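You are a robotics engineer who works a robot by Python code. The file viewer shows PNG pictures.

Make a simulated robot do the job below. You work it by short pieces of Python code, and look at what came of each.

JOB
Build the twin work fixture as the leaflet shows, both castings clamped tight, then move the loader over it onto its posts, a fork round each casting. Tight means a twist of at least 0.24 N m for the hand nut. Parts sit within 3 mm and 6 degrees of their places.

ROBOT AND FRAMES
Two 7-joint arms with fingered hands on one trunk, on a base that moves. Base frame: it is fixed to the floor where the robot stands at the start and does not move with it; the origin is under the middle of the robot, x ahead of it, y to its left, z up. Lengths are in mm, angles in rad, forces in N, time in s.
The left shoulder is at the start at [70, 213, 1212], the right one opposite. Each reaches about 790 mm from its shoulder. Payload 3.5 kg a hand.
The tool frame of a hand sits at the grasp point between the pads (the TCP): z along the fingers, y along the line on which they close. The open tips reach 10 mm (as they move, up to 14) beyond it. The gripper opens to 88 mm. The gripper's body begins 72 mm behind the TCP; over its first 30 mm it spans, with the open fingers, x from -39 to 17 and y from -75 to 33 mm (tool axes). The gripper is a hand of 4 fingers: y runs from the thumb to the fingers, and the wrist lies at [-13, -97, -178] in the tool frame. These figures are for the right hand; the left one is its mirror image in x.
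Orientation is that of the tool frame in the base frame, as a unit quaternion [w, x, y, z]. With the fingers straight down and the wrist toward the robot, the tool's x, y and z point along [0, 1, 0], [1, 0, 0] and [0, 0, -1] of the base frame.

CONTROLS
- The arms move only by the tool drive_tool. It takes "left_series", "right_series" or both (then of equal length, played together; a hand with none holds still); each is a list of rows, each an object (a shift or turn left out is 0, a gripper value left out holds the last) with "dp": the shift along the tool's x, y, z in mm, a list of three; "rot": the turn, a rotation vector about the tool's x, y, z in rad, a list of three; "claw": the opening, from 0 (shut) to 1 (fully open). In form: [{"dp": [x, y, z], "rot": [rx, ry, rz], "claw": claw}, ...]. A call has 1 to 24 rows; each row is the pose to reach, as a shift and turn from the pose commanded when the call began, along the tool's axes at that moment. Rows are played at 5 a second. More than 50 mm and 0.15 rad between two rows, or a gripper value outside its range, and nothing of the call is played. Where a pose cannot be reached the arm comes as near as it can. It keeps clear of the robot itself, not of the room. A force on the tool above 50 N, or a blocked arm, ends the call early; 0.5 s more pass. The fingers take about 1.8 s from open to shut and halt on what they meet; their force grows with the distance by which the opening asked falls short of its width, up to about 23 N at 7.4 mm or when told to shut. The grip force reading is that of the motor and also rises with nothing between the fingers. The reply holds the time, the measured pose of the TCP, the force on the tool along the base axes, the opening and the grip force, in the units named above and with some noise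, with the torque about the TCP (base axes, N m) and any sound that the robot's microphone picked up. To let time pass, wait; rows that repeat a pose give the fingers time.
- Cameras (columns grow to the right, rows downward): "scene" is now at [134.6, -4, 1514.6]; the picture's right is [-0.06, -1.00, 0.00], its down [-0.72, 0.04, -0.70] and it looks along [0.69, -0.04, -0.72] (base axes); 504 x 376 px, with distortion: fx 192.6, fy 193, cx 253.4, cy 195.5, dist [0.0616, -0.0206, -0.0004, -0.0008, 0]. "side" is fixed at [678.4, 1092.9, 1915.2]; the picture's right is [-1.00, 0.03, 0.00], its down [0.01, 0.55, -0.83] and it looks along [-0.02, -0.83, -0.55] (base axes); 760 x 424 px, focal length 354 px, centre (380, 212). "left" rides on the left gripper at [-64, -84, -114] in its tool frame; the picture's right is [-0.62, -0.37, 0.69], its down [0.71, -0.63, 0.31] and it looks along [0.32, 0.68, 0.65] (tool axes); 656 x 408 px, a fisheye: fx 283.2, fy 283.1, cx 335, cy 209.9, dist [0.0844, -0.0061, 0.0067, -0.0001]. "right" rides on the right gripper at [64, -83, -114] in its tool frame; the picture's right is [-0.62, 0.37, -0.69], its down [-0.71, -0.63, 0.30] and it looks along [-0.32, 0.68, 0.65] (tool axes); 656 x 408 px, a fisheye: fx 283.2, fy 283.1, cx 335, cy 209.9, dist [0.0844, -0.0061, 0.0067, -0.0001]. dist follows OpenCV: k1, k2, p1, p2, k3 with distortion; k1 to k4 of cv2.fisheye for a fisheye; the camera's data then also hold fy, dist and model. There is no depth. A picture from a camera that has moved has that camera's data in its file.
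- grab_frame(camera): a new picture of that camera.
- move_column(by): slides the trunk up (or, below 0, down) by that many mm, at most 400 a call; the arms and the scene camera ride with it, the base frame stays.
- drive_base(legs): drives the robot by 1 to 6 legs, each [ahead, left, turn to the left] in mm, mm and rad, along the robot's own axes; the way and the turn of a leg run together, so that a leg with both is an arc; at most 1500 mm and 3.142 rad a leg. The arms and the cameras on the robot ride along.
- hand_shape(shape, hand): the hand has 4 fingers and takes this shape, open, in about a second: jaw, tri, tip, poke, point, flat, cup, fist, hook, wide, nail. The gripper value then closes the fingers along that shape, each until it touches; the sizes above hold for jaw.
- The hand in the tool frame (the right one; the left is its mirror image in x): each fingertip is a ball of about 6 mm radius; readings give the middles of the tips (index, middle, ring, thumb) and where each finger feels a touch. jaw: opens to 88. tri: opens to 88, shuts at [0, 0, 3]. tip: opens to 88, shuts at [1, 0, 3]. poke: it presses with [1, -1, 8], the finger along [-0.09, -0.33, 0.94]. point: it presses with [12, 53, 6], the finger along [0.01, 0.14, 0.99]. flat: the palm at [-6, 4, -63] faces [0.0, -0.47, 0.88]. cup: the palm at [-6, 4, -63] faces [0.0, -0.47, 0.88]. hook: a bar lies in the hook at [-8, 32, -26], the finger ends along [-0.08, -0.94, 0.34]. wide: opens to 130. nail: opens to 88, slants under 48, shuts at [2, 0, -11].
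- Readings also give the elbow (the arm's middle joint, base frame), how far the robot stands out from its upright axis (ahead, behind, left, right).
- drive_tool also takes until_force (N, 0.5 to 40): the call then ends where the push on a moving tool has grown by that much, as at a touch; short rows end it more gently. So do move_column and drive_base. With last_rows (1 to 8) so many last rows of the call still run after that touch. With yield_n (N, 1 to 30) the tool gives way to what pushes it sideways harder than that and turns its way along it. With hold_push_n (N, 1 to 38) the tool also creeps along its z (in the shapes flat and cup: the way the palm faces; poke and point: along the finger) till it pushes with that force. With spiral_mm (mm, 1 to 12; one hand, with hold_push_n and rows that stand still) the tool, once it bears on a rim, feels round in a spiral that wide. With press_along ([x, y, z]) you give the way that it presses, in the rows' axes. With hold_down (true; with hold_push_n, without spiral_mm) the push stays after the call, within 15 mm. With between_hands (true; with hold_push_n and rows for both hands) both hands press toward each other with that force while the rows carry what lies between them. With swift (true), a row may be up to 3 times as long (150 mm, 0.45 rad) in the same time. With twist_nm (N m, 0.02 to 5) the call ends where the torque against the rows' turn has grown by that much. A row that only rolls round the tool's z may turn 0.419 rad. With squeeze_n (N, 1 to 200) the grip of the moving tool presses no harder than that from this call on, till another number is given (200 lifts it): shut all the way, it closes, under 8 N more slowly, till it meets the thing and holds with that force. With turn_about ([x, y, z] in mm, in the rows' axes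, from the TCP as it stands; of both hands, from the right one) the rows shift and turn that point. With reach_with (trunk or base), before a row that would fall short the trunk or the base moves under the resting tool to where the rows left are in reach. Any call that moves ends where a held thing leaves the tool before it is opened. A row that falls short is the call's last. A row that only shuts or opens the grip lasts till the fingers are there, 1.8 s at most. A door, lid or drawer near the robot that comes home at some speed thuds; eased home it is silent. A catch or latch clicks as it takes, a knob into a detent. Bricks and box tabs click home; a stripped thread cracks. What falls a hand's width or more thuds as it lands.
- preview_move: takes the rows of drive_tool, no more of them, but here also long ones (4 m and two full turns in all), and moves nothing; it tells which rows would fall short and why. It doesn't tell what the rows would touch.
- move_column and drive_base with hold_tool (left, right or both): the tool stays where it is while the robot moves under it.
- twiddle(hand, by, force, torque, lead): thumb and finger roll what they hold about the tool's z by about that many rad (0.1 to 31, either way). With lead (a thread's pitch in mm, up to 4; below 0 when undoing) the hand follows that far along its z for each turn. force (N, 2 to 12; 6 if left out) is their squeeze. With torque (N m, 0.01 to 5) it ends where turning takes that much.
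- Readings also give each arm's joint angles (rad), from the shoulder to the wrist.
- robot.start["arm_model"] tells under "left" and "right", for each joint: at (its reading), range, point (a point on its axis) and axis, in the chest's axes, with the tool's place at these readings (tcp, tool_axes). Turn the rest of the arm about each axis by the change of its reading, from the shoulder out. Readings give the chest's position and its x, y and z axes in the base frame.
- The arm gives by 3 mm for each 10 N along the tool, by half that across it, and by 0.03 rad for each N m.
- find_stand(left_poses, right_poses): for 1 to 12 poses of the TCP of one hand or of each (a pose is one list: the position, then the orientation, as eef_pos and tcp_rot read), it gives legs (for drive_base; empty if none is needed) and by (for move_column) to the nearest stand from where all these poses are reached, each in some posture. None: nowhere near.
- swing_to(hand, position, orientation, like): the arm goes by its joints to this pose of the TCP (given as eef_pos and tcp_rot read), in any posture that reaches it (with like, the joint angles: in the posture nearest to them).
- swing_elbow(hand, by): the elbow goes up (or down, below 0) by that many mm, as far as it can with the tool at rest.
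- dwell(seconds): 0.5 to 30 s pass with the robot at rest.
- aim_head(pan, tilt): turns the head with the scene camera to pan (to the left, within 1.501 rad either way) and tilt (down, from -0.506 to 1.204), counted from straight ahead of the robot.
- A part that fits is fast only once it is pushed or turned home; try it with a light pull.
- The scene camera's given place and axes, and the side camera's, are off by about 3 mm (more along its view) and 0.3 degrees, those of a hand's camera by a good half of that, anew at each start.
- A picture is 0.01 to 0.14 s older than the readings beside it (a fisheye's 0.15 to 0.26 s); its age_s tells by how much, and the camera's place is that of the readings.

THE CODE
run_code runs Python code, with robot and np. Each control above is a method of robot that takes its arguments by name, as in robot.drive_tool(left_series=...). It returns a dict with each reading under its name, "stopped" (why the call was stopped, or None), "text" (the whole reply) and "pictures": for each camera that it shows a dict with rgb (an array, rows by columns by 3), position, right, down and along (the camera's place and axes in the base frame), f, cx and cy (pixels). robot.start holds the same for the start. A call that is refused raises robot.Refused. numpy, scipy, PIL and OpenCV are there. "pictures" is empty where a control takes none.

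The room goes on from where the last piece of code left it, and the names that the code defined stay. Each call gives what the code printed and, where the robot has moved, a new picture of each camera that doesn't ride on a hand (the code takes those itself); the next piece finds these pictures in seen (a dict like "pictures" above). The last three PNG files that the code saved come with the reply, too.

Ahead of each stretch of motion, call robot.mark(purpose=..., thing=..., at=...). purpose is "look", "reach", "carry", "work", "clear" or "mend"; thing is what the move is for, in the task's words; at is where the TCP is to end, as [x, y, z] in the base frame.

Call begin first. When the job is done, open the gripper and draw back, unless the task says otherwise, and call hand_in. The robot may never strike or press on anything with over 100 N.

Request:
begin()

```text
The code runs in /workdir/runs/start0.
clock: 0.0
left_eef_pos: [478.2, 297.1, 1257.4]
left_tcp_rot: [-0.001, 0.707, 0.707, 0.0]
left_wrist_force: [0.5, -0.6, 0.1]
left_moment: [0.04, -0.01, -0.03]
left_grip_width: 87.4
left_finger_force: 0.0
left_shape: jaw
left_fingertips: [[-4.7, 49.0, 2.9], [8.8, 49.7, 3.1], [22.5, 50.3, 0.0], [0.3, -49.6, 0.9]]
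left_joint angles: [2.929, 0.791, 0.73, 1.794, 1.178, -0.401, -0.695]
left_elbow: [138.0, 407.0, 1424.0]
right_eef_pos: [542.6, -142.6, 1193.2]
right_tcp_rot: [-0.001, 0.707, 0.707, -0.001]
right_wrist_force: [0.6, -0.7, -0.2]
right_moment: [-0.01, 0.02, 0.0]
right_grip_width: 87.6
right_finger_force: 0.0
right_shape: jaw
right_fingertips: [[5.2, 49.5, 2.5], [-9.3, 50.2, 3.2], [-23.6, 50.1, 0.4], [0.4, -49.8, 1.6]]
right_joint angles: [2.681, 0.337, 0.707, 1.758, 0.815, -0.311, -0.223]
right_elbow: [215.8, -295.3, 1458.6]
trunk travel left (down, up): [-775.0, 65.0]
robot x, y, heading: [2.0, 1.4, 0.004]
stands out: [607.0, 265.0, 488.0, 363.0]
chest position: [3.4, 1.3, 1211.5]
chest axes: [[1.0, 0.0, -0.0026], [0.0, 1.0, -0.0007], [0.0026, 0.0007, 1.0]]
head pan, tilt: [-0.061, 0.798]
at 0 s; pictures: scene, side
```

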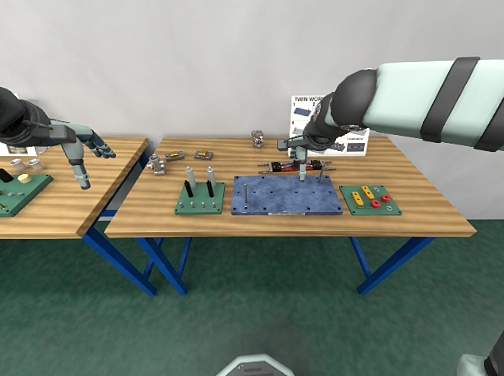

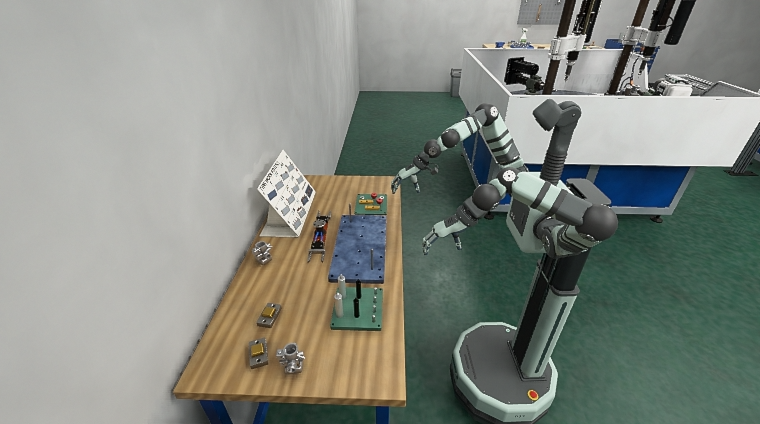

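```python
from PIL import Image
import cv2
print(robot.start.keys())
print(robot.start['text'] if 'text' in robot.start else '')
def save(p,name,crop=None,s=2):
    im=Image.fromarray(p['rgb'])
    if crop: im=im.crop(crop)
    im=im.resize((int(im.width*s),int(im.height*s)),Image.LANCZOS); im.save(name)
for c in ['left','right']:
    r=robot.grab_frame(camera=c)
    p=r['pictures'][c]
    print({k:v for k,v in p.items() if k!='rgb'})
    save(p,c+'.png')
p=robot.start['pictures']['scene']
print({k:v for k,v in p.items() if k!='rgb'})
save(p,'scene.png',(100,80,480,250),4)
print(robot.start['arm_model'])
```

```text
dict_keys(['stopped', 'text', 'clock', 'left_eef_pos', 'left_tcp_rot', 'left_wrist_force', 'left_moment', 'left_grip_width', 'left_finger_force', 'left_shape', 'left_fingertips', 'left_joint angles', 'left_elbow', 'right_eef_pos', 'right_tcp_rot', 'right_wrist_force', 'right_moment', 'right_grip_width', 'right_finger_force', 'right_shape', 'right_fingertips', 'right_joint angles', 'right_elbow', 'trunk travel left (down, up)', 'robot x, y, heading', 'stands out', 'chest position', 'chest axes', 'head pan, tilt', 'pictures', 'arm_model'])
clock: 0.0
left_eef_pos: [478.2, 297.1, 1257.4]
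left_tcp_rot: [-0.001, 0.707, 0.707, 0.0]
left_wrist_force: [0.5, -0.6, 0.1]
left_moment: [0.04, -0.01, -0.03]
left_grip_width: 87.4
left_finger_force: 0.0
left_shape: jaw
left_fingertips: [[-4.7, 49.0, 2.9], [8.8, 49.7, 3.1], [22.5, 50.3, 0.0], [0.3, -49.6, 0.9]]
left_joint angles: [2.929, 0.791, 0.73, 1.794, 1.178, -0.401, -0.695]
left_elbow: [138.0, 407.0, 1424.0]
right_eef_pos: [542.6, -142.6, 1193.2]
right_tcp_rot: [-0.001, 0.707, 0.707, -0.001]
right_wrist_force: [0.6, -0.7, -0.2]
right_moment: [-0.01, 0.02, 0.0]
right_grip_width: 87.6
right_finger_force: 0.0
right_shape: jaw
right_fingertips: [[5.2, 49.5, 2.5], [-9.3, 50.2, 3.2], [-23.6, 50.1, 0.4], [0.4, -49.8, 1.6]]
right_joint angles: [2.681, 0.337, 0.707, 1.758, 0.815, -0.311, -0.223]
right_elbow: [215.8, -295.3, 1458.6]
trunk travel left (down, up): [-775.0, 65.0]
robot x, y, heading: [2.0, 1.4, 0.004]
stands out: [607.0, 265.0, 488.0, 363.0]
chest position: [3.4, 1.3, 1211.5]
chest axes: [[1.0, 0.0, -0.0026], [0.0, 1.0, -0.0007], [0.0026, 0.0007, 1.0]]
head pan, tilt: [-0.061, 0.798]
{'position': array([ 393.9,  230.9, 1370.9]), 'right': array([-0.3686, -0.6212, -0.6916]), 'down': array([-0.6313,  0.7134, -0.3042]), 'along': array([ 0.6823,  0.3246, -0.6551]), 'f': 283.2, 'cx': 335.0, 'cy': 209.9, 'fy': 283.1, 'dist': array([ 0.0844, -0.0061,  0.0067, -0.0001]), 'model': 'fisheye', 'age_s': 0.236}
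{'position': array([ 461.5,  -78.5, 1306.9]), 'right': array([ 0.3681, -0.6193,  0.6935]), 'down': array([-0.6305, -0.7144, -0.3034]), 'along': array([ 0.6834, -0.3256, -0.6535]), 'f': 283.2, 'cx': 335.0, 'cy': 209.9, 'fy': 283.1, 'dist': array([ 0.0844, -0.0061,  0.0067, -0.0001]), 'model': 'fisheye', 'age_s': 0.199}
{'position': array([ 134.6,   -4. , 1514.6]), 'right': array([-6.120e-02, -9.981e-01,  8.000e-04]), 'down': array([-0.7164,  0.0433, -0.6963]), 'along': array([ 0.695 , -0.0432, -0.7177]), 'f': 192.6, 'cx': 253.4, 'cy': 195.5, 'fy': 193.0, 'dist': array([ 0.0616, -0.0206, -0.0004, -0.0008,  0.    ]), 'model': 'radial', 'age_s': 0.04}
{'left': {'at': [2.92814, 0.79011, 0.72902, 1.79402, 1.1781, -0.40108, -0.69412], 'range': [[-1.15192, 2.96706], [-0.40143, 2.56563], [-2.56563, 2.56563], [0.03491, 2.51327], [-1.46608, 1.46608], [-2.00713, 2.00713], [-3.00197, 3.00197]], 'point': [[66.8, 144.6, 0.4], [66.8, 212.1, 0.5], [79.8, 274.9, 61.5], [134.2, 408.0, 212.6], [315.5, 288.8, 266.4], [373.0, 306.9, 226.5], [406.3, 307.0, 182.7]], 'axis': [[0.0, -1.0, -0.0007], [-0.9779, -0.0001, 0.2093], [-0.1473, -0.7099, -0.6887], [0.5405, 0.5254, -0.6571], [0.327, 0.5885, 0.7394], [0.5094, -0.7688, 0.3866], [-0.6052, -0.0007, 0.796]], 'slides': [False, False, False, False, False, False, False], 'tcp': [470.7, 294.5, 49.1], 'tool_axes': [[-0.0001, 1.0, 0.0007], [1.0, 0.0001, 0.0043], [0.0043, 0.0007, -1.0]]}, 'right': {'at': [2.68048, 0.3365, 0.70703, 1.75702, 0.81559, -0.31049, -0.2234], 'range': [[-1.15192, 2.96706], [-0.40143, 2.56563], [-2.56563, 2.56563], [0.03491, 2.51327], [-1.46608, 1.46608], [-2.00713, 2.00713], [-3.00197, 3.00197]], 'point': [[66.8, -146.2, 0.2], [66.8, -213.7, 0.2], [103.8, -243.0, 75.1], [212.5, -293.6, 245.7], [380.6, -152.6, 203.0], [439.4, -157.4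, 161.3], [472.7, -157.4, 117.5]], 'axis': [[0.0, -1.0, -0.0007], [0.8967, 0.0003, -0.4426], [0.4177, -0.3308, 0.8462], [-0.4714, 0.7173, 0.5131], [-0.5543, 0.2116, -0.805], [-0.1763, -0.9751, -0.1349], [0.6052, 0.0007, -0.7961]], 'slides': [False, False, False, False, False, False, False], 'tcp': [537.0, -144.7, -16.1], 'tool_axes': [[-0.0001, 1.0, 0.0008], [1.0, 0.0001, 0.0043], [0.0043, 0.0008, -1.0]]}}
at 0 s; pictures: left.png, right.png, scene.png
```

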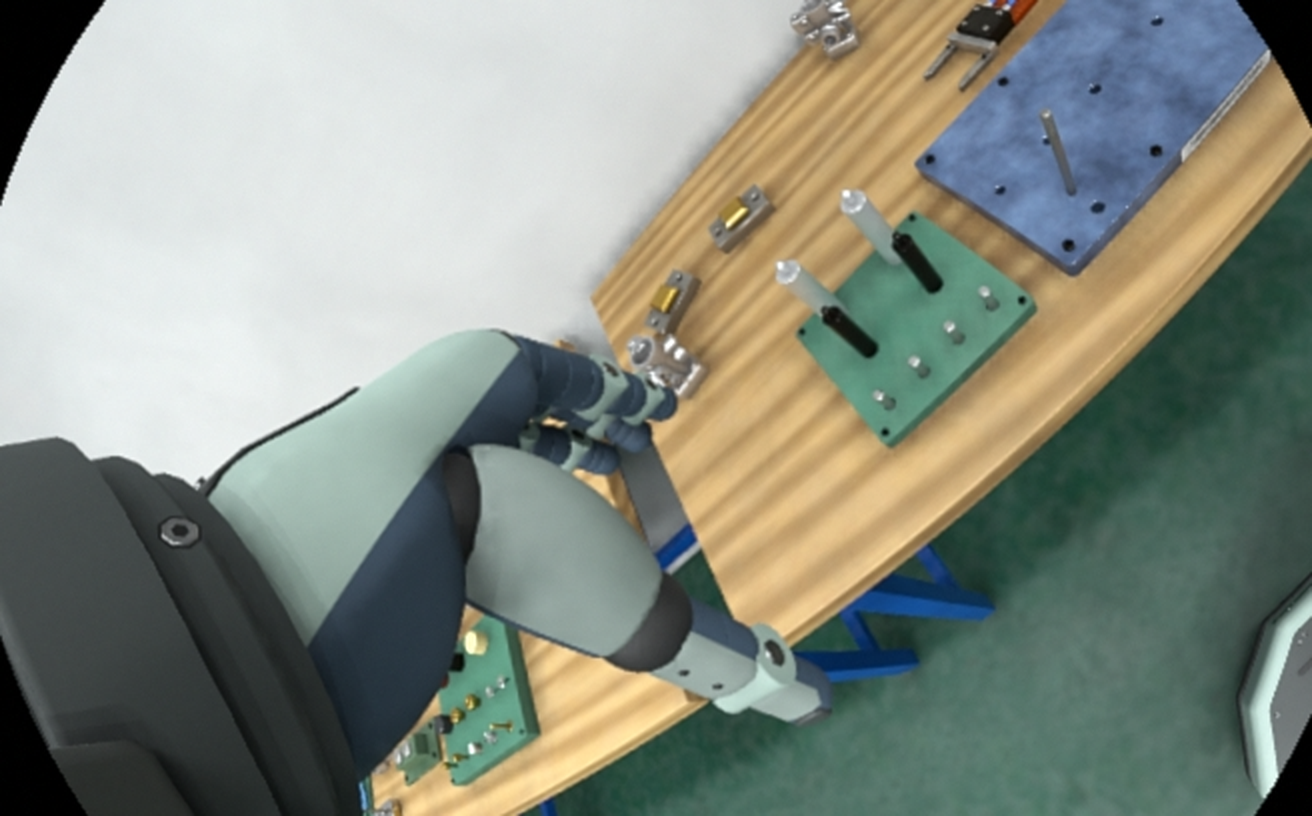

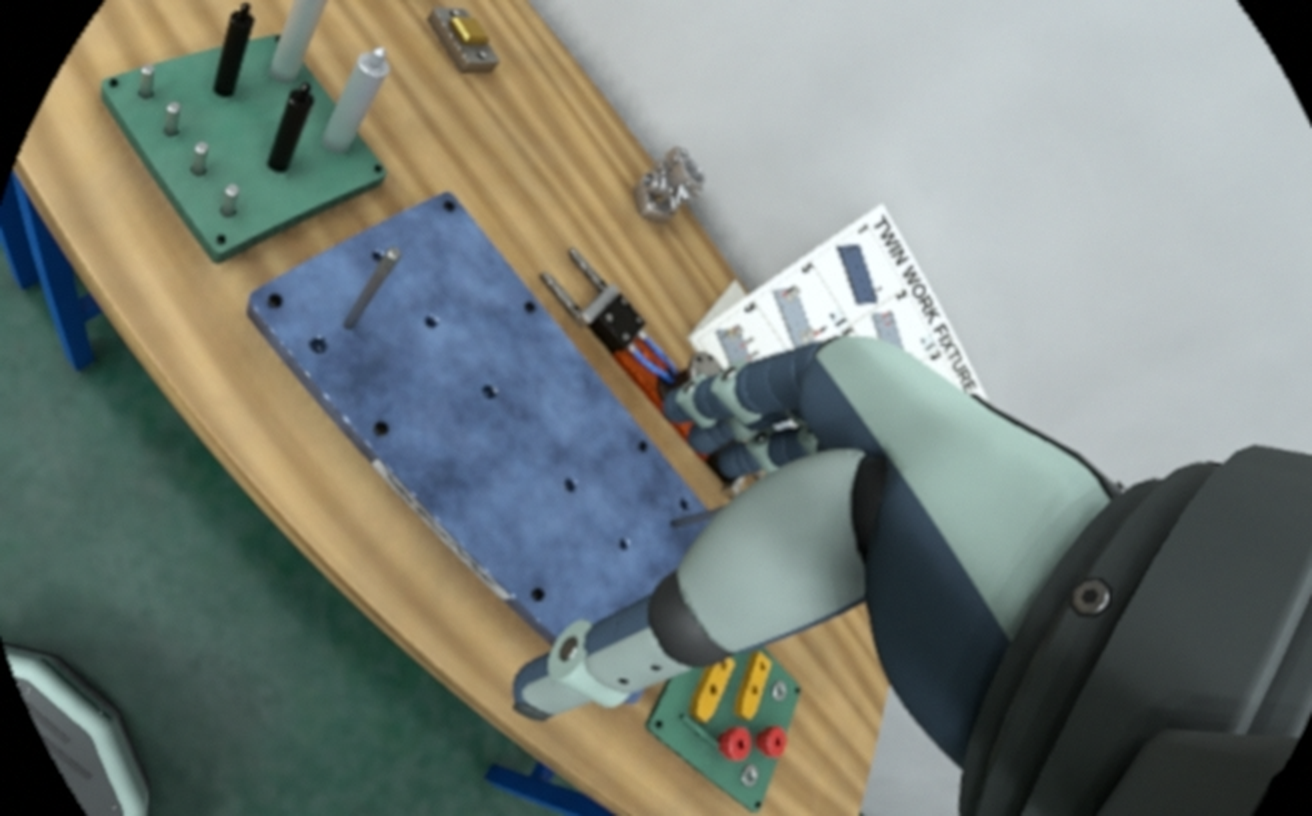

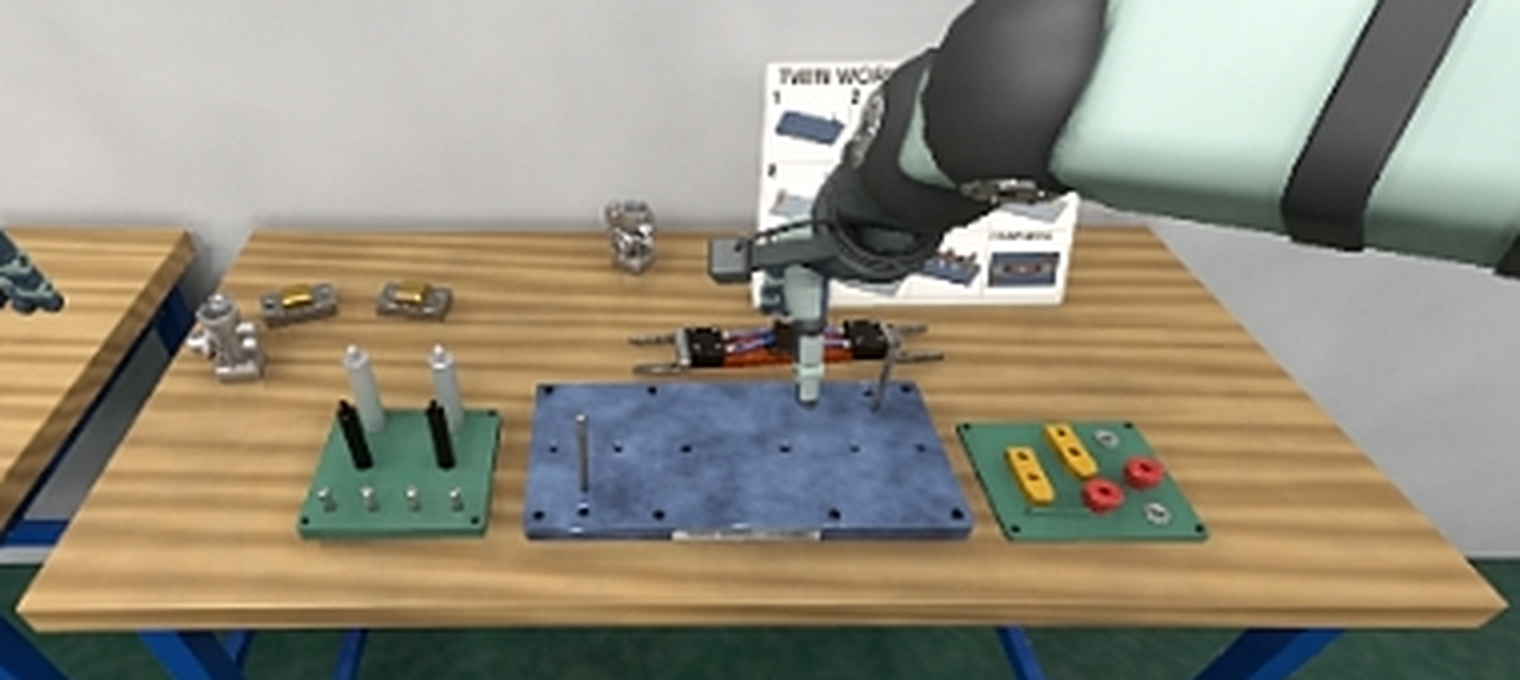

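```python
src = r'''
import numpy as np, cv2, pickle
from PIL import Image, ImageDraw
from scipy.spatial.transform import Rotation as Rot
np.set_printoptions(precision=2,suppress=True,linewidth=160)
def K_(p): return np.array([[p['f'],0,p['cx']],[0,p.get('fy',p['f']),p['cy']],[0,0,1.]])
def Rc(p):
    R=np.array([p['right'],p['down'],p['along']],float)
    u,s,vt=np.linalg.svd(R); return u@vt
def proj(p,X):
    X=np.atleast_2d(np.asarray(X,float)); c=(X-p['position'])@Rc(p).T
    m=p.get('model')
    if m=='fisheye':
        r=np.hypot(c[:,0],c[:,1]); th=np.arctan2(r,c[:,2]); k=p['dist']
        td=th*(1+k[0]*th**2+k[1]*th**4+k[2]*th**6+k[3]*th**8)
        s=td/np.maximum(r,1e-9); x=c[:,0]*s; y=c[:,1]*s
    else:
        x=c[:,0]/c[:,2]; y=c[:,1]/c[:,2]
        if 'dist' in p and p['dist'] is not None:
            k=p['dist']; r2=x*x+y*y; f=1+k[0]*r2+k[1]*r2**2+k[4]*r2**3
            x,y=x*f+2*k[2]*x*y+k[3]*(r2+2*x*x), y*f+k[2]*(r2+2*y*y)+2*k[3]*x*y
    return np.stack([p['f']*x+p['cx'],p.get('fy',p['f'])*y+p['cy']],1)
def ray(p,uv):
    uv=np.atleast_2d(np.asarray(uv,float))
    x=(uv[:,0]-p['cx'])/p['f']; y=(uv[:,1]-p['cy'])/p.get('fy',p['f'])
    if p.get('model')=='fisheye':
        td=np.hypot(x,y); th=td.copy(); k=p['dist']
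        for i in range(30): th=td/(1+k[0]*th**2+k[1]*th**4+k[2]*th**6+k[3]*th**8)
        s=np.sin(th)/np.maximum(td,1e-9); c=np.stack([x*s,y*s,np.cos(th)],1)
    else:
        if 'dist' in p and p['dist'] is not None:
            u=cv2.undistortPointsIter(uv.reshape(-1,1,2),K_(p),np.asarray(p['dist'],float),None,None,(3,50,1e-9)).reshape(-1,2); x,y=u[:,0],u[:,1]
        c=np.stack([x,y,np.ones_like(x)],1); c/=np.linalg.norm(c,axis=1)[:,None]
    return c@Rc(p)
def onz(p,uv,z):
    d=ray(p,uv); t=(z-p['position'][2])/d[:,2]; X=p['position']+d*t[:,None]
    return X[0] if np.ndim(uv)==1 else X
def tri(*obs):
    A=np.zeros((3,3)); b=np.zeros(3); ds=[]
    for p,uv in obs:
        d=ray(p,uv)[0]; M=np.eye(3)-np.outer(d,d); A+=M; b+=M@p['position']; ds.append((M,p['position']))
    X=np.linalg.solve(A,b)
    return X,[round(float(np.linalg.norm(M@(X-c))),1) for M,c in ds]
def save(p,name,crop=None,s=2):
    im=Image.fromarray(p['rgb'] if isinstance(p,dict) else p)
    if crop: im=im.crop(crop)
    im=im.resize((int(im.width*s),int(im.height*s)),Image.BICUBIC); im.save(name)
def warp(p,O,ex,ey,W,H):
    j,i=np.meshgrid(np.arange(W),np.arange(H))
    X=np.asarray(O,float)+j.reshape(-1,1)*np.asarray(ex,float)+i.reshape(-1,1)*np.asarray(ey,float)
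    uv=proj(p,X).astype(np.float32).reshape(H,W,2)
    return cv2.remap(p['rgb'],uv[...,0],uv[...,1],cv2.INTER_CUBIC)
def ortho(p,z,x0,x1,y0,y1,s=2,name=None,grid=20,pts=None):
    # top view: up=+x, left=+y
    W=int((y1-y0)*s);H=int((x1-x0)*s)
    a=warp(p,[x1,y1,z],[0,-1/s,0],[-1/s,0,0],W,H)
    im=Image.fromarray(a); d=ImageDraw.Draw(im)
    if grid:
        for x in np.arange(np.ceil(x0/grid)*grid,x1+.01,grid):
            d.line([(0,(x1-x)*s),(8,(x1-x)*s)],fill=(255,0,0)); d.text((10,(x1-x)*s-5),'%d'%x,fill=(255,0,0))
            for y in np.arange(np.ceil(y0/grid)*grid,y1+.01,grid):
                u,v=(y1-y)*s,(x1-x)*s; d.line([(u-2,v),(u+2,v)],fill=(255,0,255)); d.line([(u,v-2),(u,v+2)],fill=(255,0,255))
        for y in np.arange(np.ceil(y0/grid)*grid,y1+.01,grid):
            d.line([((y1-y)*s,0),((y1-y)*s,8)],fill=(255,0,0)); d.text(((y1-y)*s-8,10),'%d'%y,fill=(255,0,0))
    if pts is not None:
        for q in pts:
            u,v=(y1-q[1])*s,(x1-q[0])*s; d.ellipse([u-3,v-3,u+3,v+3],outline=(0,255,0))
    if name: im.save(name)
    return np.array(im)
def vcam(p,X,fov_mm=100,N=800,up=(0,0,1),name=None,pts=None,H=None):
    # upright pinhole view centred on X; returns a picture dict
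    X=np.asarray(X,float); a=X-p['position']; D=np.linalg.norm(a); a/=D
    r=np.cross(a,up); r/=np.linalg.norm(r); dn=np.cross(a,r); s=fov_mm/N; H=H or N
    img=warp(p,X-r*s*N/2-dn*s*H/2,r*s,dn*s,N,H)
    q=dict(rgb=img,position=p['position'],right=r,down=dn,along=a,f=D/s,cx=N/2,cy=H/2)
    if name:
        im=Image.fromarray(img); d=ImageDraw.Draw(im)
        if pts is not None:
            for u,v in proj(q,pts): d.line([(u-4,v),(u+4,v)],fill=(0,255,0)); d.line([(u,v-4),(u,v+4)],fill=(0,255,0))
        im.save(name)
    return q
'''
open('/workdir/geo.py','w').write(src); exec(src)
def grab(c,n=1):
    ps=[robot.grab_frame(camera=c)['pictures'][c] for i in range(n)]
    p=dict(ps[-1]); p['rgb']=np.mean([q['rgb'].astype(float) for q in ps],0).round().astype(np.uint8)
    for k in ['position','right','down','along']: p[k]=np.mean([q[k] for q in ps],0)
    return p
P0={c:grab(c,4) for c in ['scene','side','left','right']}
print({k:v for k,v in P0['side'].items() if k!='rgb'})
save(P0['side'],'side.png',(170,140,420,400),5)
L,R,S,D=P0['left'],P0['right'],P0['scene'],P0['side']
for a,b in [((1068,245),(275,300)),((930,159),(449,204)),((1156,150),(381,428)),((1022,300),(221,239)),((1046,113),(393,254)),((852,192),(379,51))]:
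    print(tri((L,np.array(a)/2-.25),(R,np.array(b)/2-.25)))
```

```text
{'position': array([ 678.4, 1092.9, 1915.2]), 'right': array([-1.  ,  0.03,  0.  ]), 'down': array([ 0.01,  0.55, -0.83]), 'along': array([-0.02, -0.83, -0.55]), 'f': 354.5, 'cx': 380.0, 'cy': 212.0, 'age_s': 0.044}
(array([649.3 ,  44.14, 906.64]), [2.1, 2.1])
(array([841.06,  33.45, 908.46]), [2.0, 2.0])
(array([640.44, -77.57, 909.92]), [1.8, 1.8])
(array([650.21, 108.24, 902.16]), [2.3, 2.3])
(array([ 680.82,   -3.75, 1009.79]), [1.2, 1.2])
(array([ 787.66,  137.65, 1013.15]), [2.9, 2.9])
at 0 s; pictures: side.png
```

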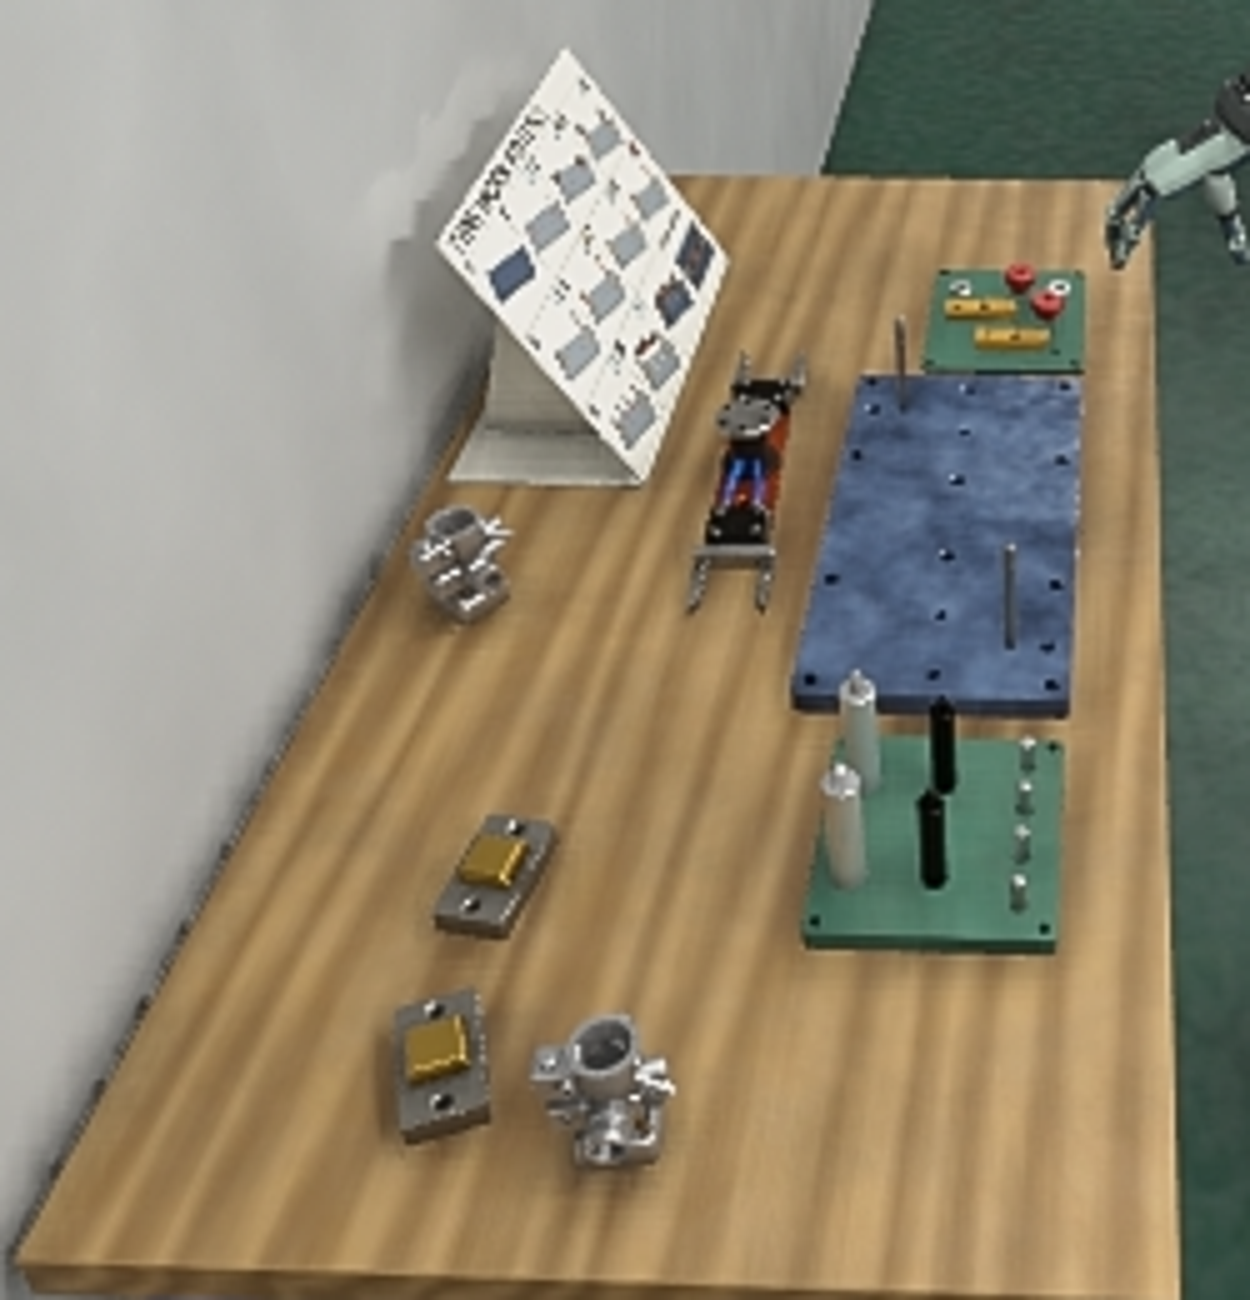

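```python
def s4(u,v): return np.array([100+u/4-.375,80+v/4-.375])
def d5(u,v): return np.array([170+u/5-.4,140+v/5-.4])
def h2(u,v): return np.array([u/2-.25,v/2-.25])
pairs={'plate FL':[(L,h2(1068,245)),(R,h2(275,300)),(S,s4(539,514)),(D,d5(1051,684))],
'plate BL':[(L,h2(930,159)),(R,h2(449,204)),(S,s4(547,390)),(D,d5(810,680))],
'plate FR':[(S,s4(957,513)),(D,d5(1064,386))],
'plate BR':[(S,s4(906,388)),(D,d5(872,381))],
'leaf TL':[(R,h2(883,205)),(S,s4(767,63)),(D,d5(436,243))],
'leaf BL':[(R,h2(690,338)),(S,s4(752,303)),(D,d5(642,484))],
'leaf BR':[(S,s4(1063,303)),(D,d5(730,258))],
'table FL':[(S,s4(15,603)),(L,h2(745,640))],
'table BL':[(S,s4(250,230)),(L,h2(592,299)),(D,d5(15,1257))],
'table FR':[(S,s4(1508,600)),(D,d5(1152,181))],
}
for k,o in pairs.items(): print(k,tri(*o))
ortho(S,890,520,1180,-750,600,1.1,'o1.png',grid=100)
ortho(R,908,600,900,-450,320,2,'o2.png',grid=50)
ortho(L,908,600,1100,-150,520,2,'o3.png',grid=50)
```

```text
plate FL (array([651.05,  43.43, 907.45]), [4.0, 0.9, 3.3, 1.1])
plate BL (array([845.73,  33.51, 906.98]), [4.5, 0.9, 3.6, 1.5])
plate FR (array([ 628.89, -384.03,  908.11]), [1.4, 1.4])
plate BR (array([ 822.52, -394.55,  910.3 ]), [1.2, 1.2])
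leaf TL (array([1180.62, -264.16, 1148.11]), [5.2, 5.0, 0.8])
leaf BL (array([1031.73, -252.28,  890.61]), [5.6, 5.0, 0.7])
leaf BR (array([1001.64, -672.48,  894.8 ]), [1.0, 1.0])
table FL (array([601.99, 532.84, 880.11]), [5.8, 5.8])
table BL (array([1279.36,  492.29,  882.72]), [7.2, 9.8, 4.2])
table FR (array([ 505.99, -847.1 ,  897.08]), [2.6, 2.6])
at 0 s; pictures: o1.png, o2.png, o3.png
```

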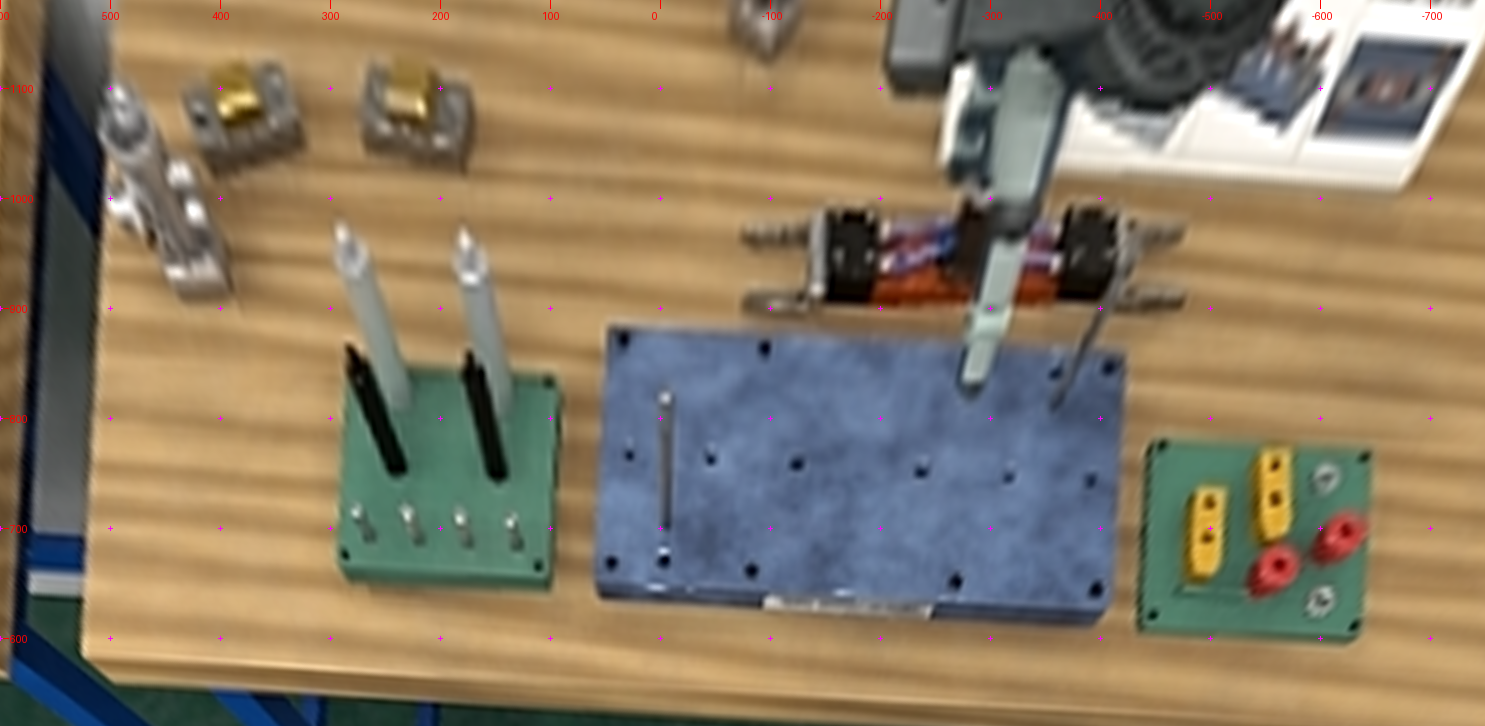

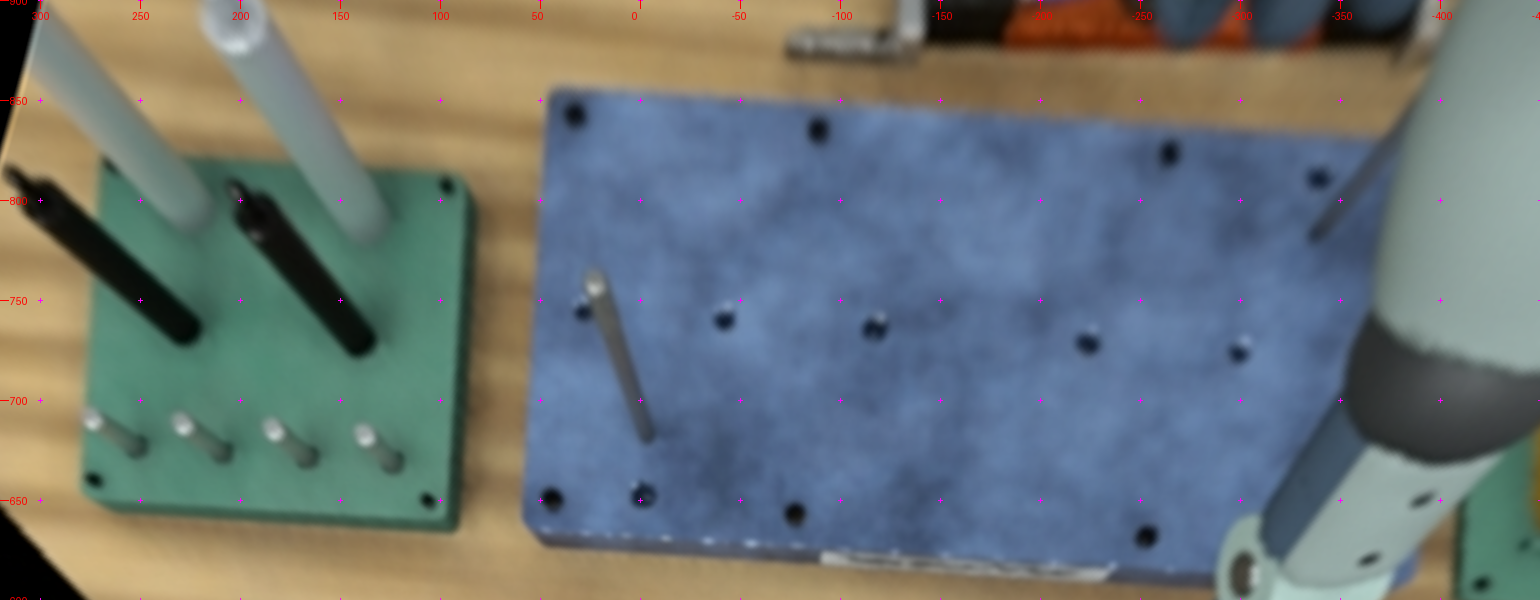

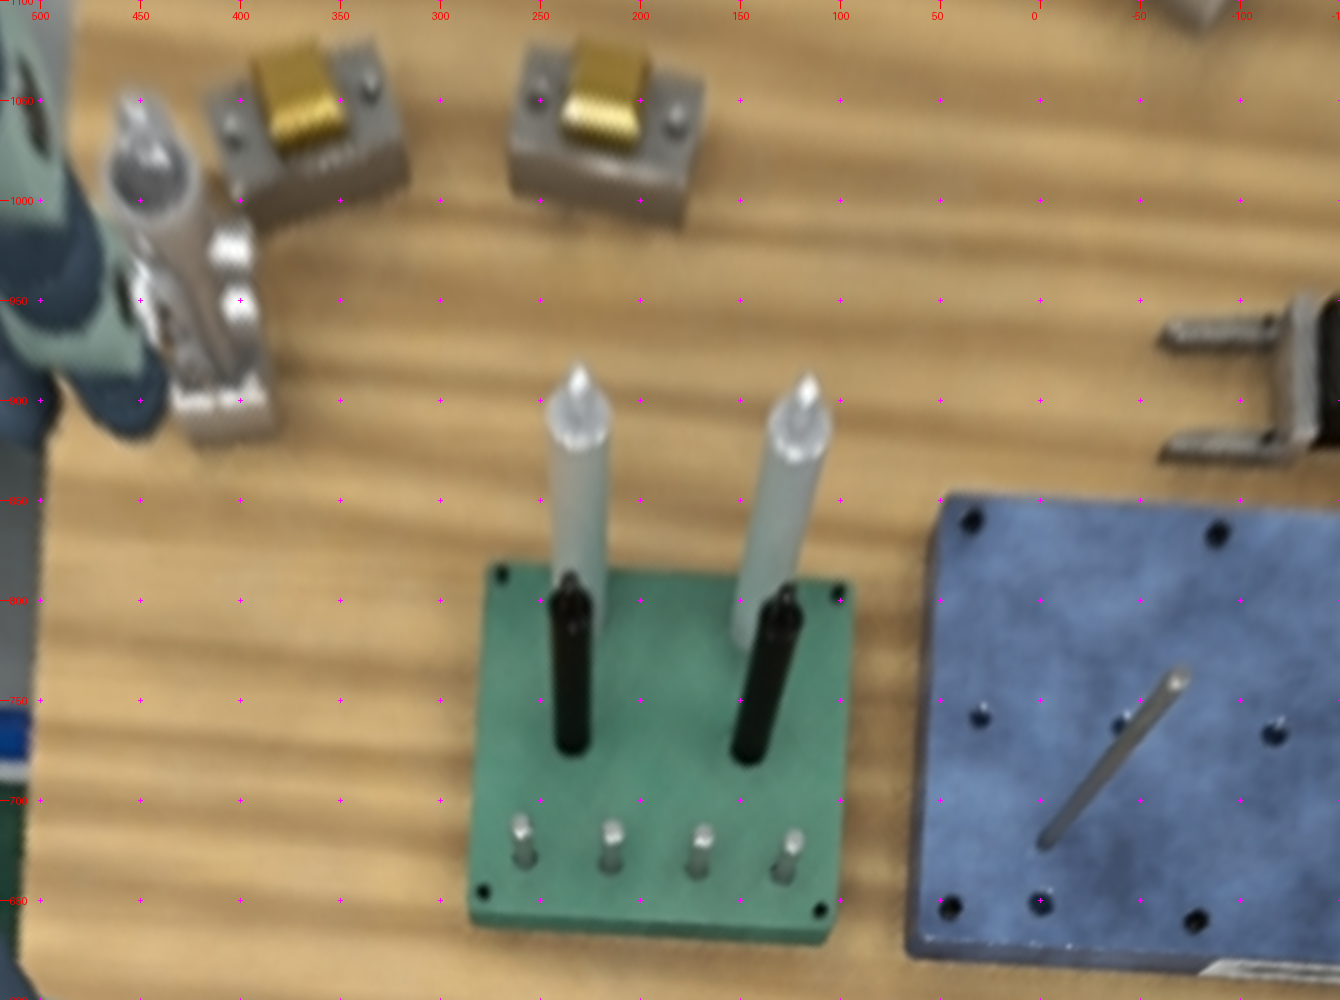

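```python
src2=r'''
ST={'r':robot.start}
def qR(q): return Rot.from_quat([q[1],q[2],q[3],q[0]]).as_matrix()
def Rq(R):
    q=Rot.from_matrix(R).as_quat(); return [float(q[3]),float(q[0]),float(q[1]),float(q[2])]
R0=np.array([[0,1,0],[1,0,0],[0,0,-1.]])
def Rz(a): return Rot.from_rotvec([0,0,a]).as_matrix()
def RD(yaw=0,pitch=0,roll=0):
    # degrees. yaw about base z; pitch>0 tips the fingers forward
    return Rz(np.radians(yaw))@Rot.from_rotvec([0,-np.radians(pitch),0]).as_matrix()@Rot.from_rotvec([np.radians(roll),0,0]).as_matrix()@R0
def pose(h,r=None):
    r=r or ST['r']; return np.array(r[h+'_eef_pos'],float),qR(r[h+'_tcp_rot'])
def upd(r):
    if 'left_eef_pos' in r: ST['r']=r
    return r
def show(h,r=None):
    r=r or ST['r']; p,R=pose(h,r)
    print(h,'t',r['clock'],'pos',p,'yaw %.1f'%np.degrees(np.arctan2(R[1,1],R[0,1])),'z',R[:,2].round(3).tolist(),'F',r[h+'_wrist_force'],'M',r[h+'_moment'],'w',r[h+'_grip_width'],'gf',r[h+'_finger_force'],'stop',r.get('stopped'))
def extra(r):
    std=('clock','left_','right_','trunk travel','robot x','stands out','chest','head pan')
    for l in r['text'].split('\n'):
        if not l.startswith(std) or 'touch' in l: print('  >',l)
'''
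open('/workdir/rob.py','w').write(src2); exec(src2)
save(P0['side'],'side2.png',(380,80,640,424),3.5)
def ony(p,uv,y):
    d=ray(p,uv)[0]; t=(y-p['position'][1])/d[1]; return p['position']+d*t
for uv in [(507,220),(515,245),(452,365),(540,262),(515,345)]: print(uv,ony(D,uv,0),ony(D,uv,100))
r=robot.grab_frame(camera='scene'); print(r.keys())
ps=[[992,-519,1066]+Rq(RD(0,20))]
print(robot.find_stand(right_poses=ps)['text'])
```

```text
(507, 220) [ 167.57    0.   1145.78] [ 214.31  100.   1216.18]
(515, 245) [ 110.9     0.   1023.16] [ 162.82  100.   1104.78]
(452, 365) [273.62   0.   224.26] [310.66 100.   378.98]
(540, 262) [-13.3    0.   930.47] [  49.99  100.   1020.57]
(515, 345) [-25.45   0.   380.58] [ 38.95 100.   521.  ]
dict_keys(['stopped', 'text', 'taken', 'pictures'])
legs: [[375.0, -75.0, 0.0]]
by: 0.0
at 0 s; pictures: scene, side, side2.png
```

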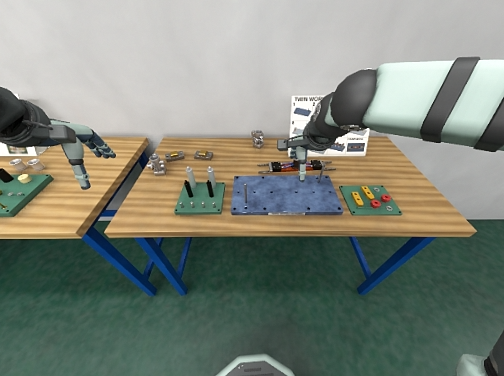

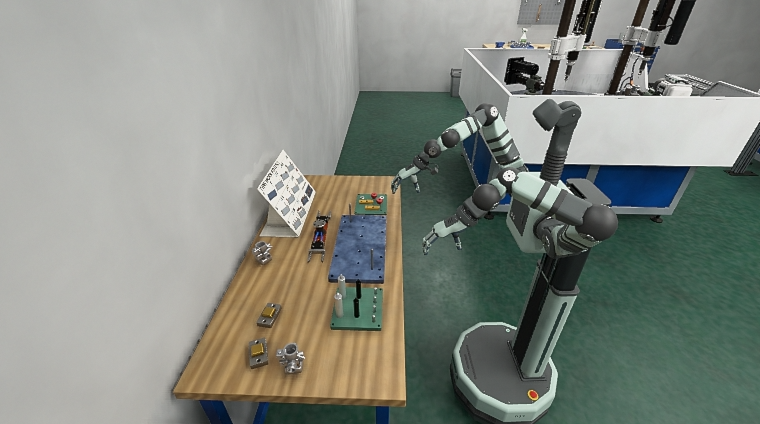

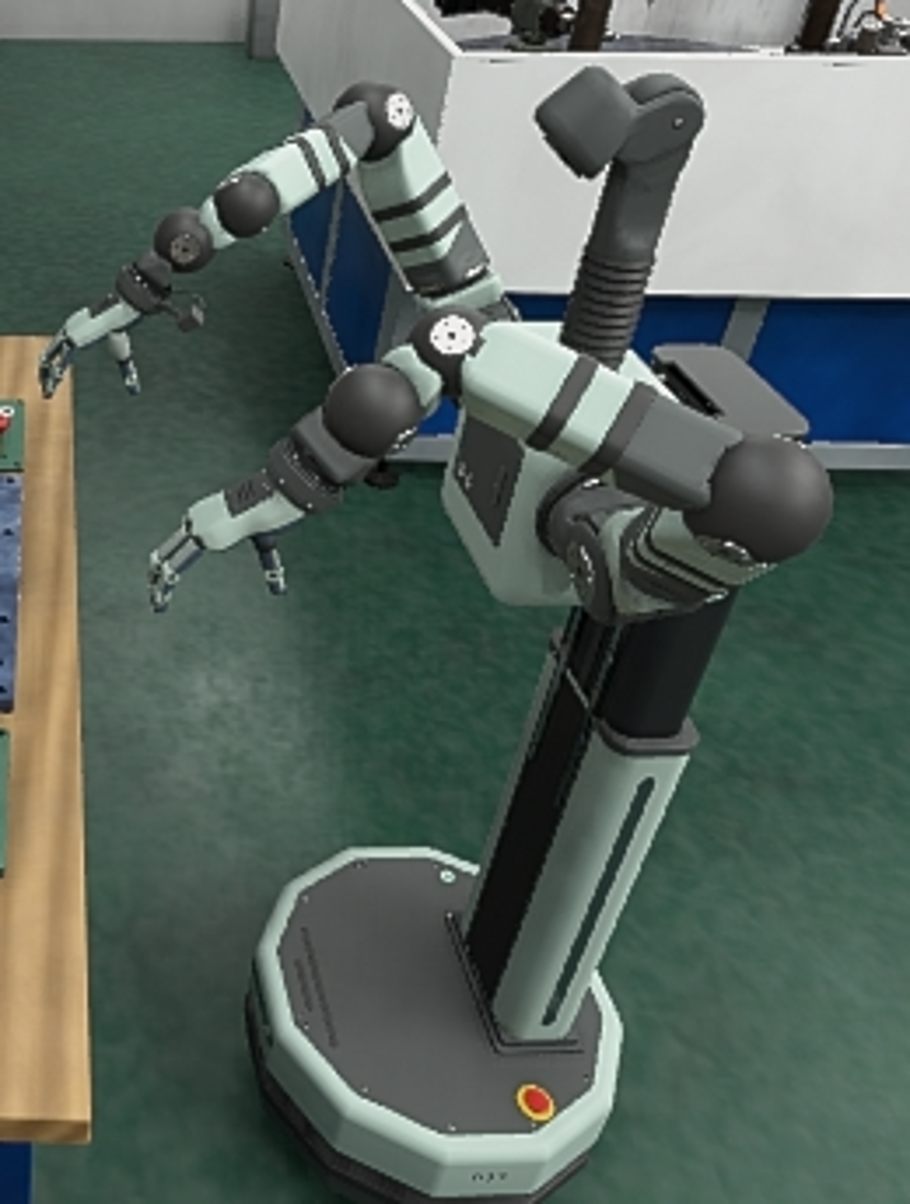

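```python
src3=r'''
from scipy.spatial.transform import Slerp
from scipy.optimize import least_squares
AM=robot.start['arm_model']
def fk(h,q):
    m=AM[h]; R=np.eye(3); t=np.zeros(3); pts=[]
    for i in range(7):
        a=np.array(m['axis'][i]); a/=np.linalg.norm(a); p=np.array(m['point'][i])
        pts.append(R@p+t)
        Ri=Rot.from_rotvec(a*(q[i]-m['at'][i])).as_matrix()
        t=R@(p-Ri@p)+t; R=R@Ri
    return R@np.array(m['tcp'])+t, R@np.array(m['tool_axes']).T, np.array(pts)
def chest(base=None):
    if base is None: return np.array(ST['r']['chest position']),np.array(ST['r']['chest axes']).T
    return np.array([base[0],base[1],base[3] if len(base)>3 else 1211.5]),Rz(base[2])
def ik(h,p,R,base=None,q0=None,mg=0.05):
    c,C=chest(base); pl=C.T@(np.asarray(p,float)-c); Rl=C.T@R
    rg=np.array(AM[h]['range']); lo,hi=rg[:,0]+mg,rg[:,1]-mg
    q0=np.clip(np.array(ST['r'][h+'_joint angles'] if q0 is None else q0),lo+1e-3,hi-1e-3)
    def f(q):
        a,B,_=fk(h,q); return np.r_[a-pl,200*Rot.from_matrix(B@Rl.T).as_rotvec(),0.5*(q-q0)]
    s=least_squares(f,q0,bounds=(lo,hi)); e=f(s.x)
    return s.x,round(float(np.linalg.norm(e[:6])),1),C@fk(h,s.x)[2][3]+c
def plan(h,wps,step=40,rstep=0.13,blend=40,end=8,start=14,claw=None,p0=None,R0_=None,n=None,claw_span=(0,1)):
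    # wps: list of (pos, R or None); returns poses along a rounded path with eased ends
    if p0 is None: p0,R0_=pose(h)
    P=[np.array(p0,float)];Rs=[R0_]
    for w in wps:
        P.append(np.array(w[0],float)); Rs.append(Rs[-1] if w[1] is None else w[1])
    rots=Rot.from_matrix(np.array(Rs))
    seg=[max(np.linalg.norm(P[i+1]-P[i]),(rots[i+1]*rots[i].inv()).magnitude()*step/rstep,1e-3) for i in range(len(P)-1)]
    S=np.r_[0,np.cumsum(seg)]; sl=Slerp(S,rots); P=np.array(P)
    lin=lambda s: np.array([np.interp(s,S,P[:,k]) for k in range(3)])
    def at(s):
        for i in range(1,len(P)-1):
            b=min(blend,seg[i-1]*0.5,seg[i]*0.5)
            if abs(s-S[i])<b:
                u=(s-S[i]+b)/(2*b); return (1-u)**2*lin(S[i]-b)+2*u*(1-u)*P[i]+u*u*lin(S[i]+b)
        return lin(s)
    L=S[-1]; ss=np.linspace(0,L,400); acc=14.
    v=np.minimum(step,np.minimum(np.sqrt(start**2*0.25+2*acc*ss),np.sqrt(end**2*0.25+2*acc*0.6*(L-ss))))
    T=np.r_[0,np.cumsum(np.diff(ss)/(0.5*(v[1:]+v[:-1])))]
    N=n or max(1,int(np.ceil(T[-1])))
    sv=np.interp(np.arange(1,N+1)/N*T[-1],T,ss); sv[-1]=L
    out=[[at(s),sl(min(s,L)).as_matrix(),None] for s in sv]
    if claw is not None:
        for i,o in enumerate(out):
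            if (i+1)/N>=claw_span[0]: o[2]=claw
    return out
def torows(ps,p0,R0_):
    rows=[]
    for p,R,c in ps:
        row={'dp':(R0_.T@(p-p0)).tolist(),'rot':Rot.from_matrix(R0_.T@R).as_rotvec().tolist()}
        if c is not None: row['claw']=float(c)
        rows.append(row)
    return rows
def play(h,ps,quiet=False,**kw):
    p0,R0_=pose(h)
    while ps:
        k=len(ps) if len(ps)<=24 else int(np.ceil(len(ps)/np.ceil(len(ps)/24)))
        ch,ps=ps[:k],ps[k:]
        r=upd(robot.drive_tool(**{h+'_series':torows(ch,p0,R0_)},**kw))
        p0,R0_=ch[-1][0],ch[-1][1]
        if r['stopped']: break
    if not quiet: show(h); extra(r)
    return r
def go(h,wps,kw={},**a): return play(h,plan(h,wps,**a),**kw)
def go2(lw,rw,la={},ra={},kw={}):
    a=plan('left',lw,**la); b=plan('right',rw,**ra); N=max(len(a),len(b))
    a=plan('left',lw,n=N,**la); b=plan('right',rw,n=N,**ra)
    pl,Rl=pose('left'); pr,Rr=pose('right')
    while a:
        k=len(a) if len(a)<=24 else int(np.ceil(len(a)/np.ceil(len(a)/24)))
        ca,a=a[:k],a[k:]; cb,b=b[:k],b[k:]
        r=upd(robot.drive_tool(left_series=torows(ca,pl,Rl),right_series=torows(cb,pr,Rr),**kw))
        pl,Rl=ca[-1][:2]; pr,Rr=cb[-1][:2]
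        if r['stopped']: break
    show('left');show('right');extra(r); return r
def prev(h,wps,**a):
    ps=plan(h,wps,**a)
    if len(ps)>24: ps=plan(h,wps,n=24,**a)
    t=robot.preview_move(**{h+'_series':torows(ps,*pose(h))})['text']; print(len(ps),t); return t
def base_to(x,y,th,**kw):
    bx,by,bt=ST['r']['robot x, y, heading']; d=Rz(bt).T@np.array([x-bx,y-by,0]); a=th-bt
    # an arc: the way and the turn run together
    d=Rz(-a/2)@d
    r=upd(robot.drive_base(legs=[[float(d[0]),float(d[1]),float(a)]],**kw))
    print('base',r['robot x, y, heading'],r['stopped']); extra(r); return r
def mark(p,t,at): robot.mark(purpose=p,thing=t,at=[float(v) for v in at])
'''
open('/workdir/mot.py','w').write(src3); exec(src3)
B=(310,-120,-0.055)
print(ik('right',[985,-519,1066],RD(0,20),B))
for p,h,yw in [((668,255,925),'left',0),((668,125,925),'left',0),((742,28,940),'left',0),((725,-300,940),'left',-40),((720,-378,940),'left',-50),((668,125,925),'right',50),((668,168,925),'right',50),((720,-378,940),'right',0),((1030,360,915),'left',20),((1025,220,915),'left',0)]:
    print(p,h,yw,ik(h,p,RD(yw),B))
```

```text
(array([ 2.16,  0.69,  0.42,  1.28,  0.12, -0.02, -0.8 ]), 0.0, array([ 564.9 , -525.94, 1322.29]))
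(668, 255, 925) left 0 (array([ 2.92,  0.92, -0.77,  2.36, -0.16,  0.4 , -1.12]), 0.0, array([ 458.15,  330.63, 1367.61]))
(668, 125, 925) left 0 (array([ 0.55,  1.25,  2.52,  2.46,  1.42,  0.7 , -0.59]), 25.2, array([ 480.5 ,  358.48, 1132.38]))
(742, 28, 940) left 0 (array([2.13, 0.52, 0.71, 2.35, 0.93, 0.64, 0.13]), 0.0, array([ 631.61,  203.75, 1336.  ]))
(725, -300, 940) left -40 (array([ 1.98, -0.25,  1.01,  1.69,  0.7 ,  0.29, -0.27]), 0.0, array([ 644.99,  -22.62, 1311.03]))
(720, -378, 940) left -50 (array([ 1.76, -0.35,  1.21,  1.34,  0.79,  0.24, -0.67]), 0.0, array([ 645.63,  -53.27, 1253.91]))
(668, 125, 925) right 50 (array([ 1.23, -0.35,  1.71,  1.38,  1.14,  0.76, -1.11]), 3.6, array([ 624.64, -222.69, 1125.68]))
(668, 168, 925) right 50 (array([ 1.09, -0.35,  1.76,  1.35,  0.95,  0.84, -1.37]), 27.9, array([ 611.67, -222.18, 1094.01]))
(720, -378, 940) right 0 (array([ 2.33,  0.77,  0.37,  2.35,  0.52,  0.59, -0.45]), 0.0, array([ 531.14, -544.32, 1343.27]))
(1030, 360, 915) left 20 (array([ 1.44,  0.49,  0.13,  0.2 , -0.  , -0.57, -0.11]), 16.5, array([ 652.36,  208.7 , 1151.22]))
(1025, 220, 915) left 0 (array([ 1.65,  0.49,  0.66,  0.67,  0.37, -0.34, -0.84]), 0.0, array([ 664.  ,  197.46, 1211.59]))
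at 0 s; pictures: none, as the robot has not moved
```

```python
B=(215,-190,-0.055)
print(ik('right',[985,-519,1075],RD(0,25),B))
for p,h,yw in [((668,255,925),'left',0),((668,255,1000),'left',0),((668,125,925),'left',0),((742,28,940),'left',0),((725,-300,940),'left',-40),((720,-378,940),'left',-40),((720,-378,940),'left',-20),((720,-378,940),'right',0),((660,-560,920),'right',0),((650,0,1020),'right',30)]:
    print(p,h,yw,ik(h,p,RD(yw),B))
```

```text
(array([ 1.89,  0.37,  0.52,  0.78,  0.1 , -0.11, -0.64]), 0.0, array([ 538.82, -514.23, 1275.87]))
(668, 255, 925) left 0 (array([ 2.48,  1.73,  0.59,  1.85,  0.88,  0.26, -1.47]), 0.0, array([ 308.9 ,  311.53, 1172.39]))
(668, 255, 1000) left 0 (array([ 2.64,  1.72,  0.74,  1.88,  1.2 ,  0.21, -1.37]), 0.0, array([ 316.51,  312.01, 1180.5 ]))
(668, 125, 925) left 0 (array([ 2.39,  1.27,  0.37,  2.18,  0.63,  0.49, -0.89]), 0.0, array([ 395.01,  291.49, 1265.26]))
(742, 28, 940) left 0 (array([ 2.12,  0.75,  0.63,  1.99,  0.66,  0.43, -0.46]), 0.0, array([ 508.56,  195.81, 1312.14]))
(725, -300, 940) left -40 (array([ 1.92, -0.  ,  0.91,  1.58,  0.54,  0.18, -0.6 ]), 0.0, array([ 574.29,  -20.98, 1298.46]))
(720, -378, 940) left -40 (array([ 1.89, -0.25,  0.93,  1.31,  0.59,  0.08, -0.52]), 0.0, array([ 559.04,  -92.69, 1283.16]))
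(720, -378, 940) left -20 (array([ 1.84, -0.35,  1.03,  1.22,  0.89,  0.18, -0.22]), 0.0, array([ 548.69, -121.05, 1270.05]))
(720, -378, 940) right 0 (array([ 2.17,  0.39,  0.54,  1.99,  0.54,  0.39, -0.22]), 0.0, array([ 508.36, -518.22, 1348.43]))
(660, -560, 920) right 0 (array([ 2.41,  1.02,  0.14,  2.04,  0.3 ,  0.32, -0.93]), 0.0, array([ 383.24, -662.52, 1310.62]))
(650, 0, 1020) right 30 (array([ 2.02, -0.35,  1.29,  1.44,  0.98,  0.14, -0.29]), 0.0, array([ 520.24, -293.13, 1322.49]))
at 0 s; pictures: none, as the robot has not moved
```

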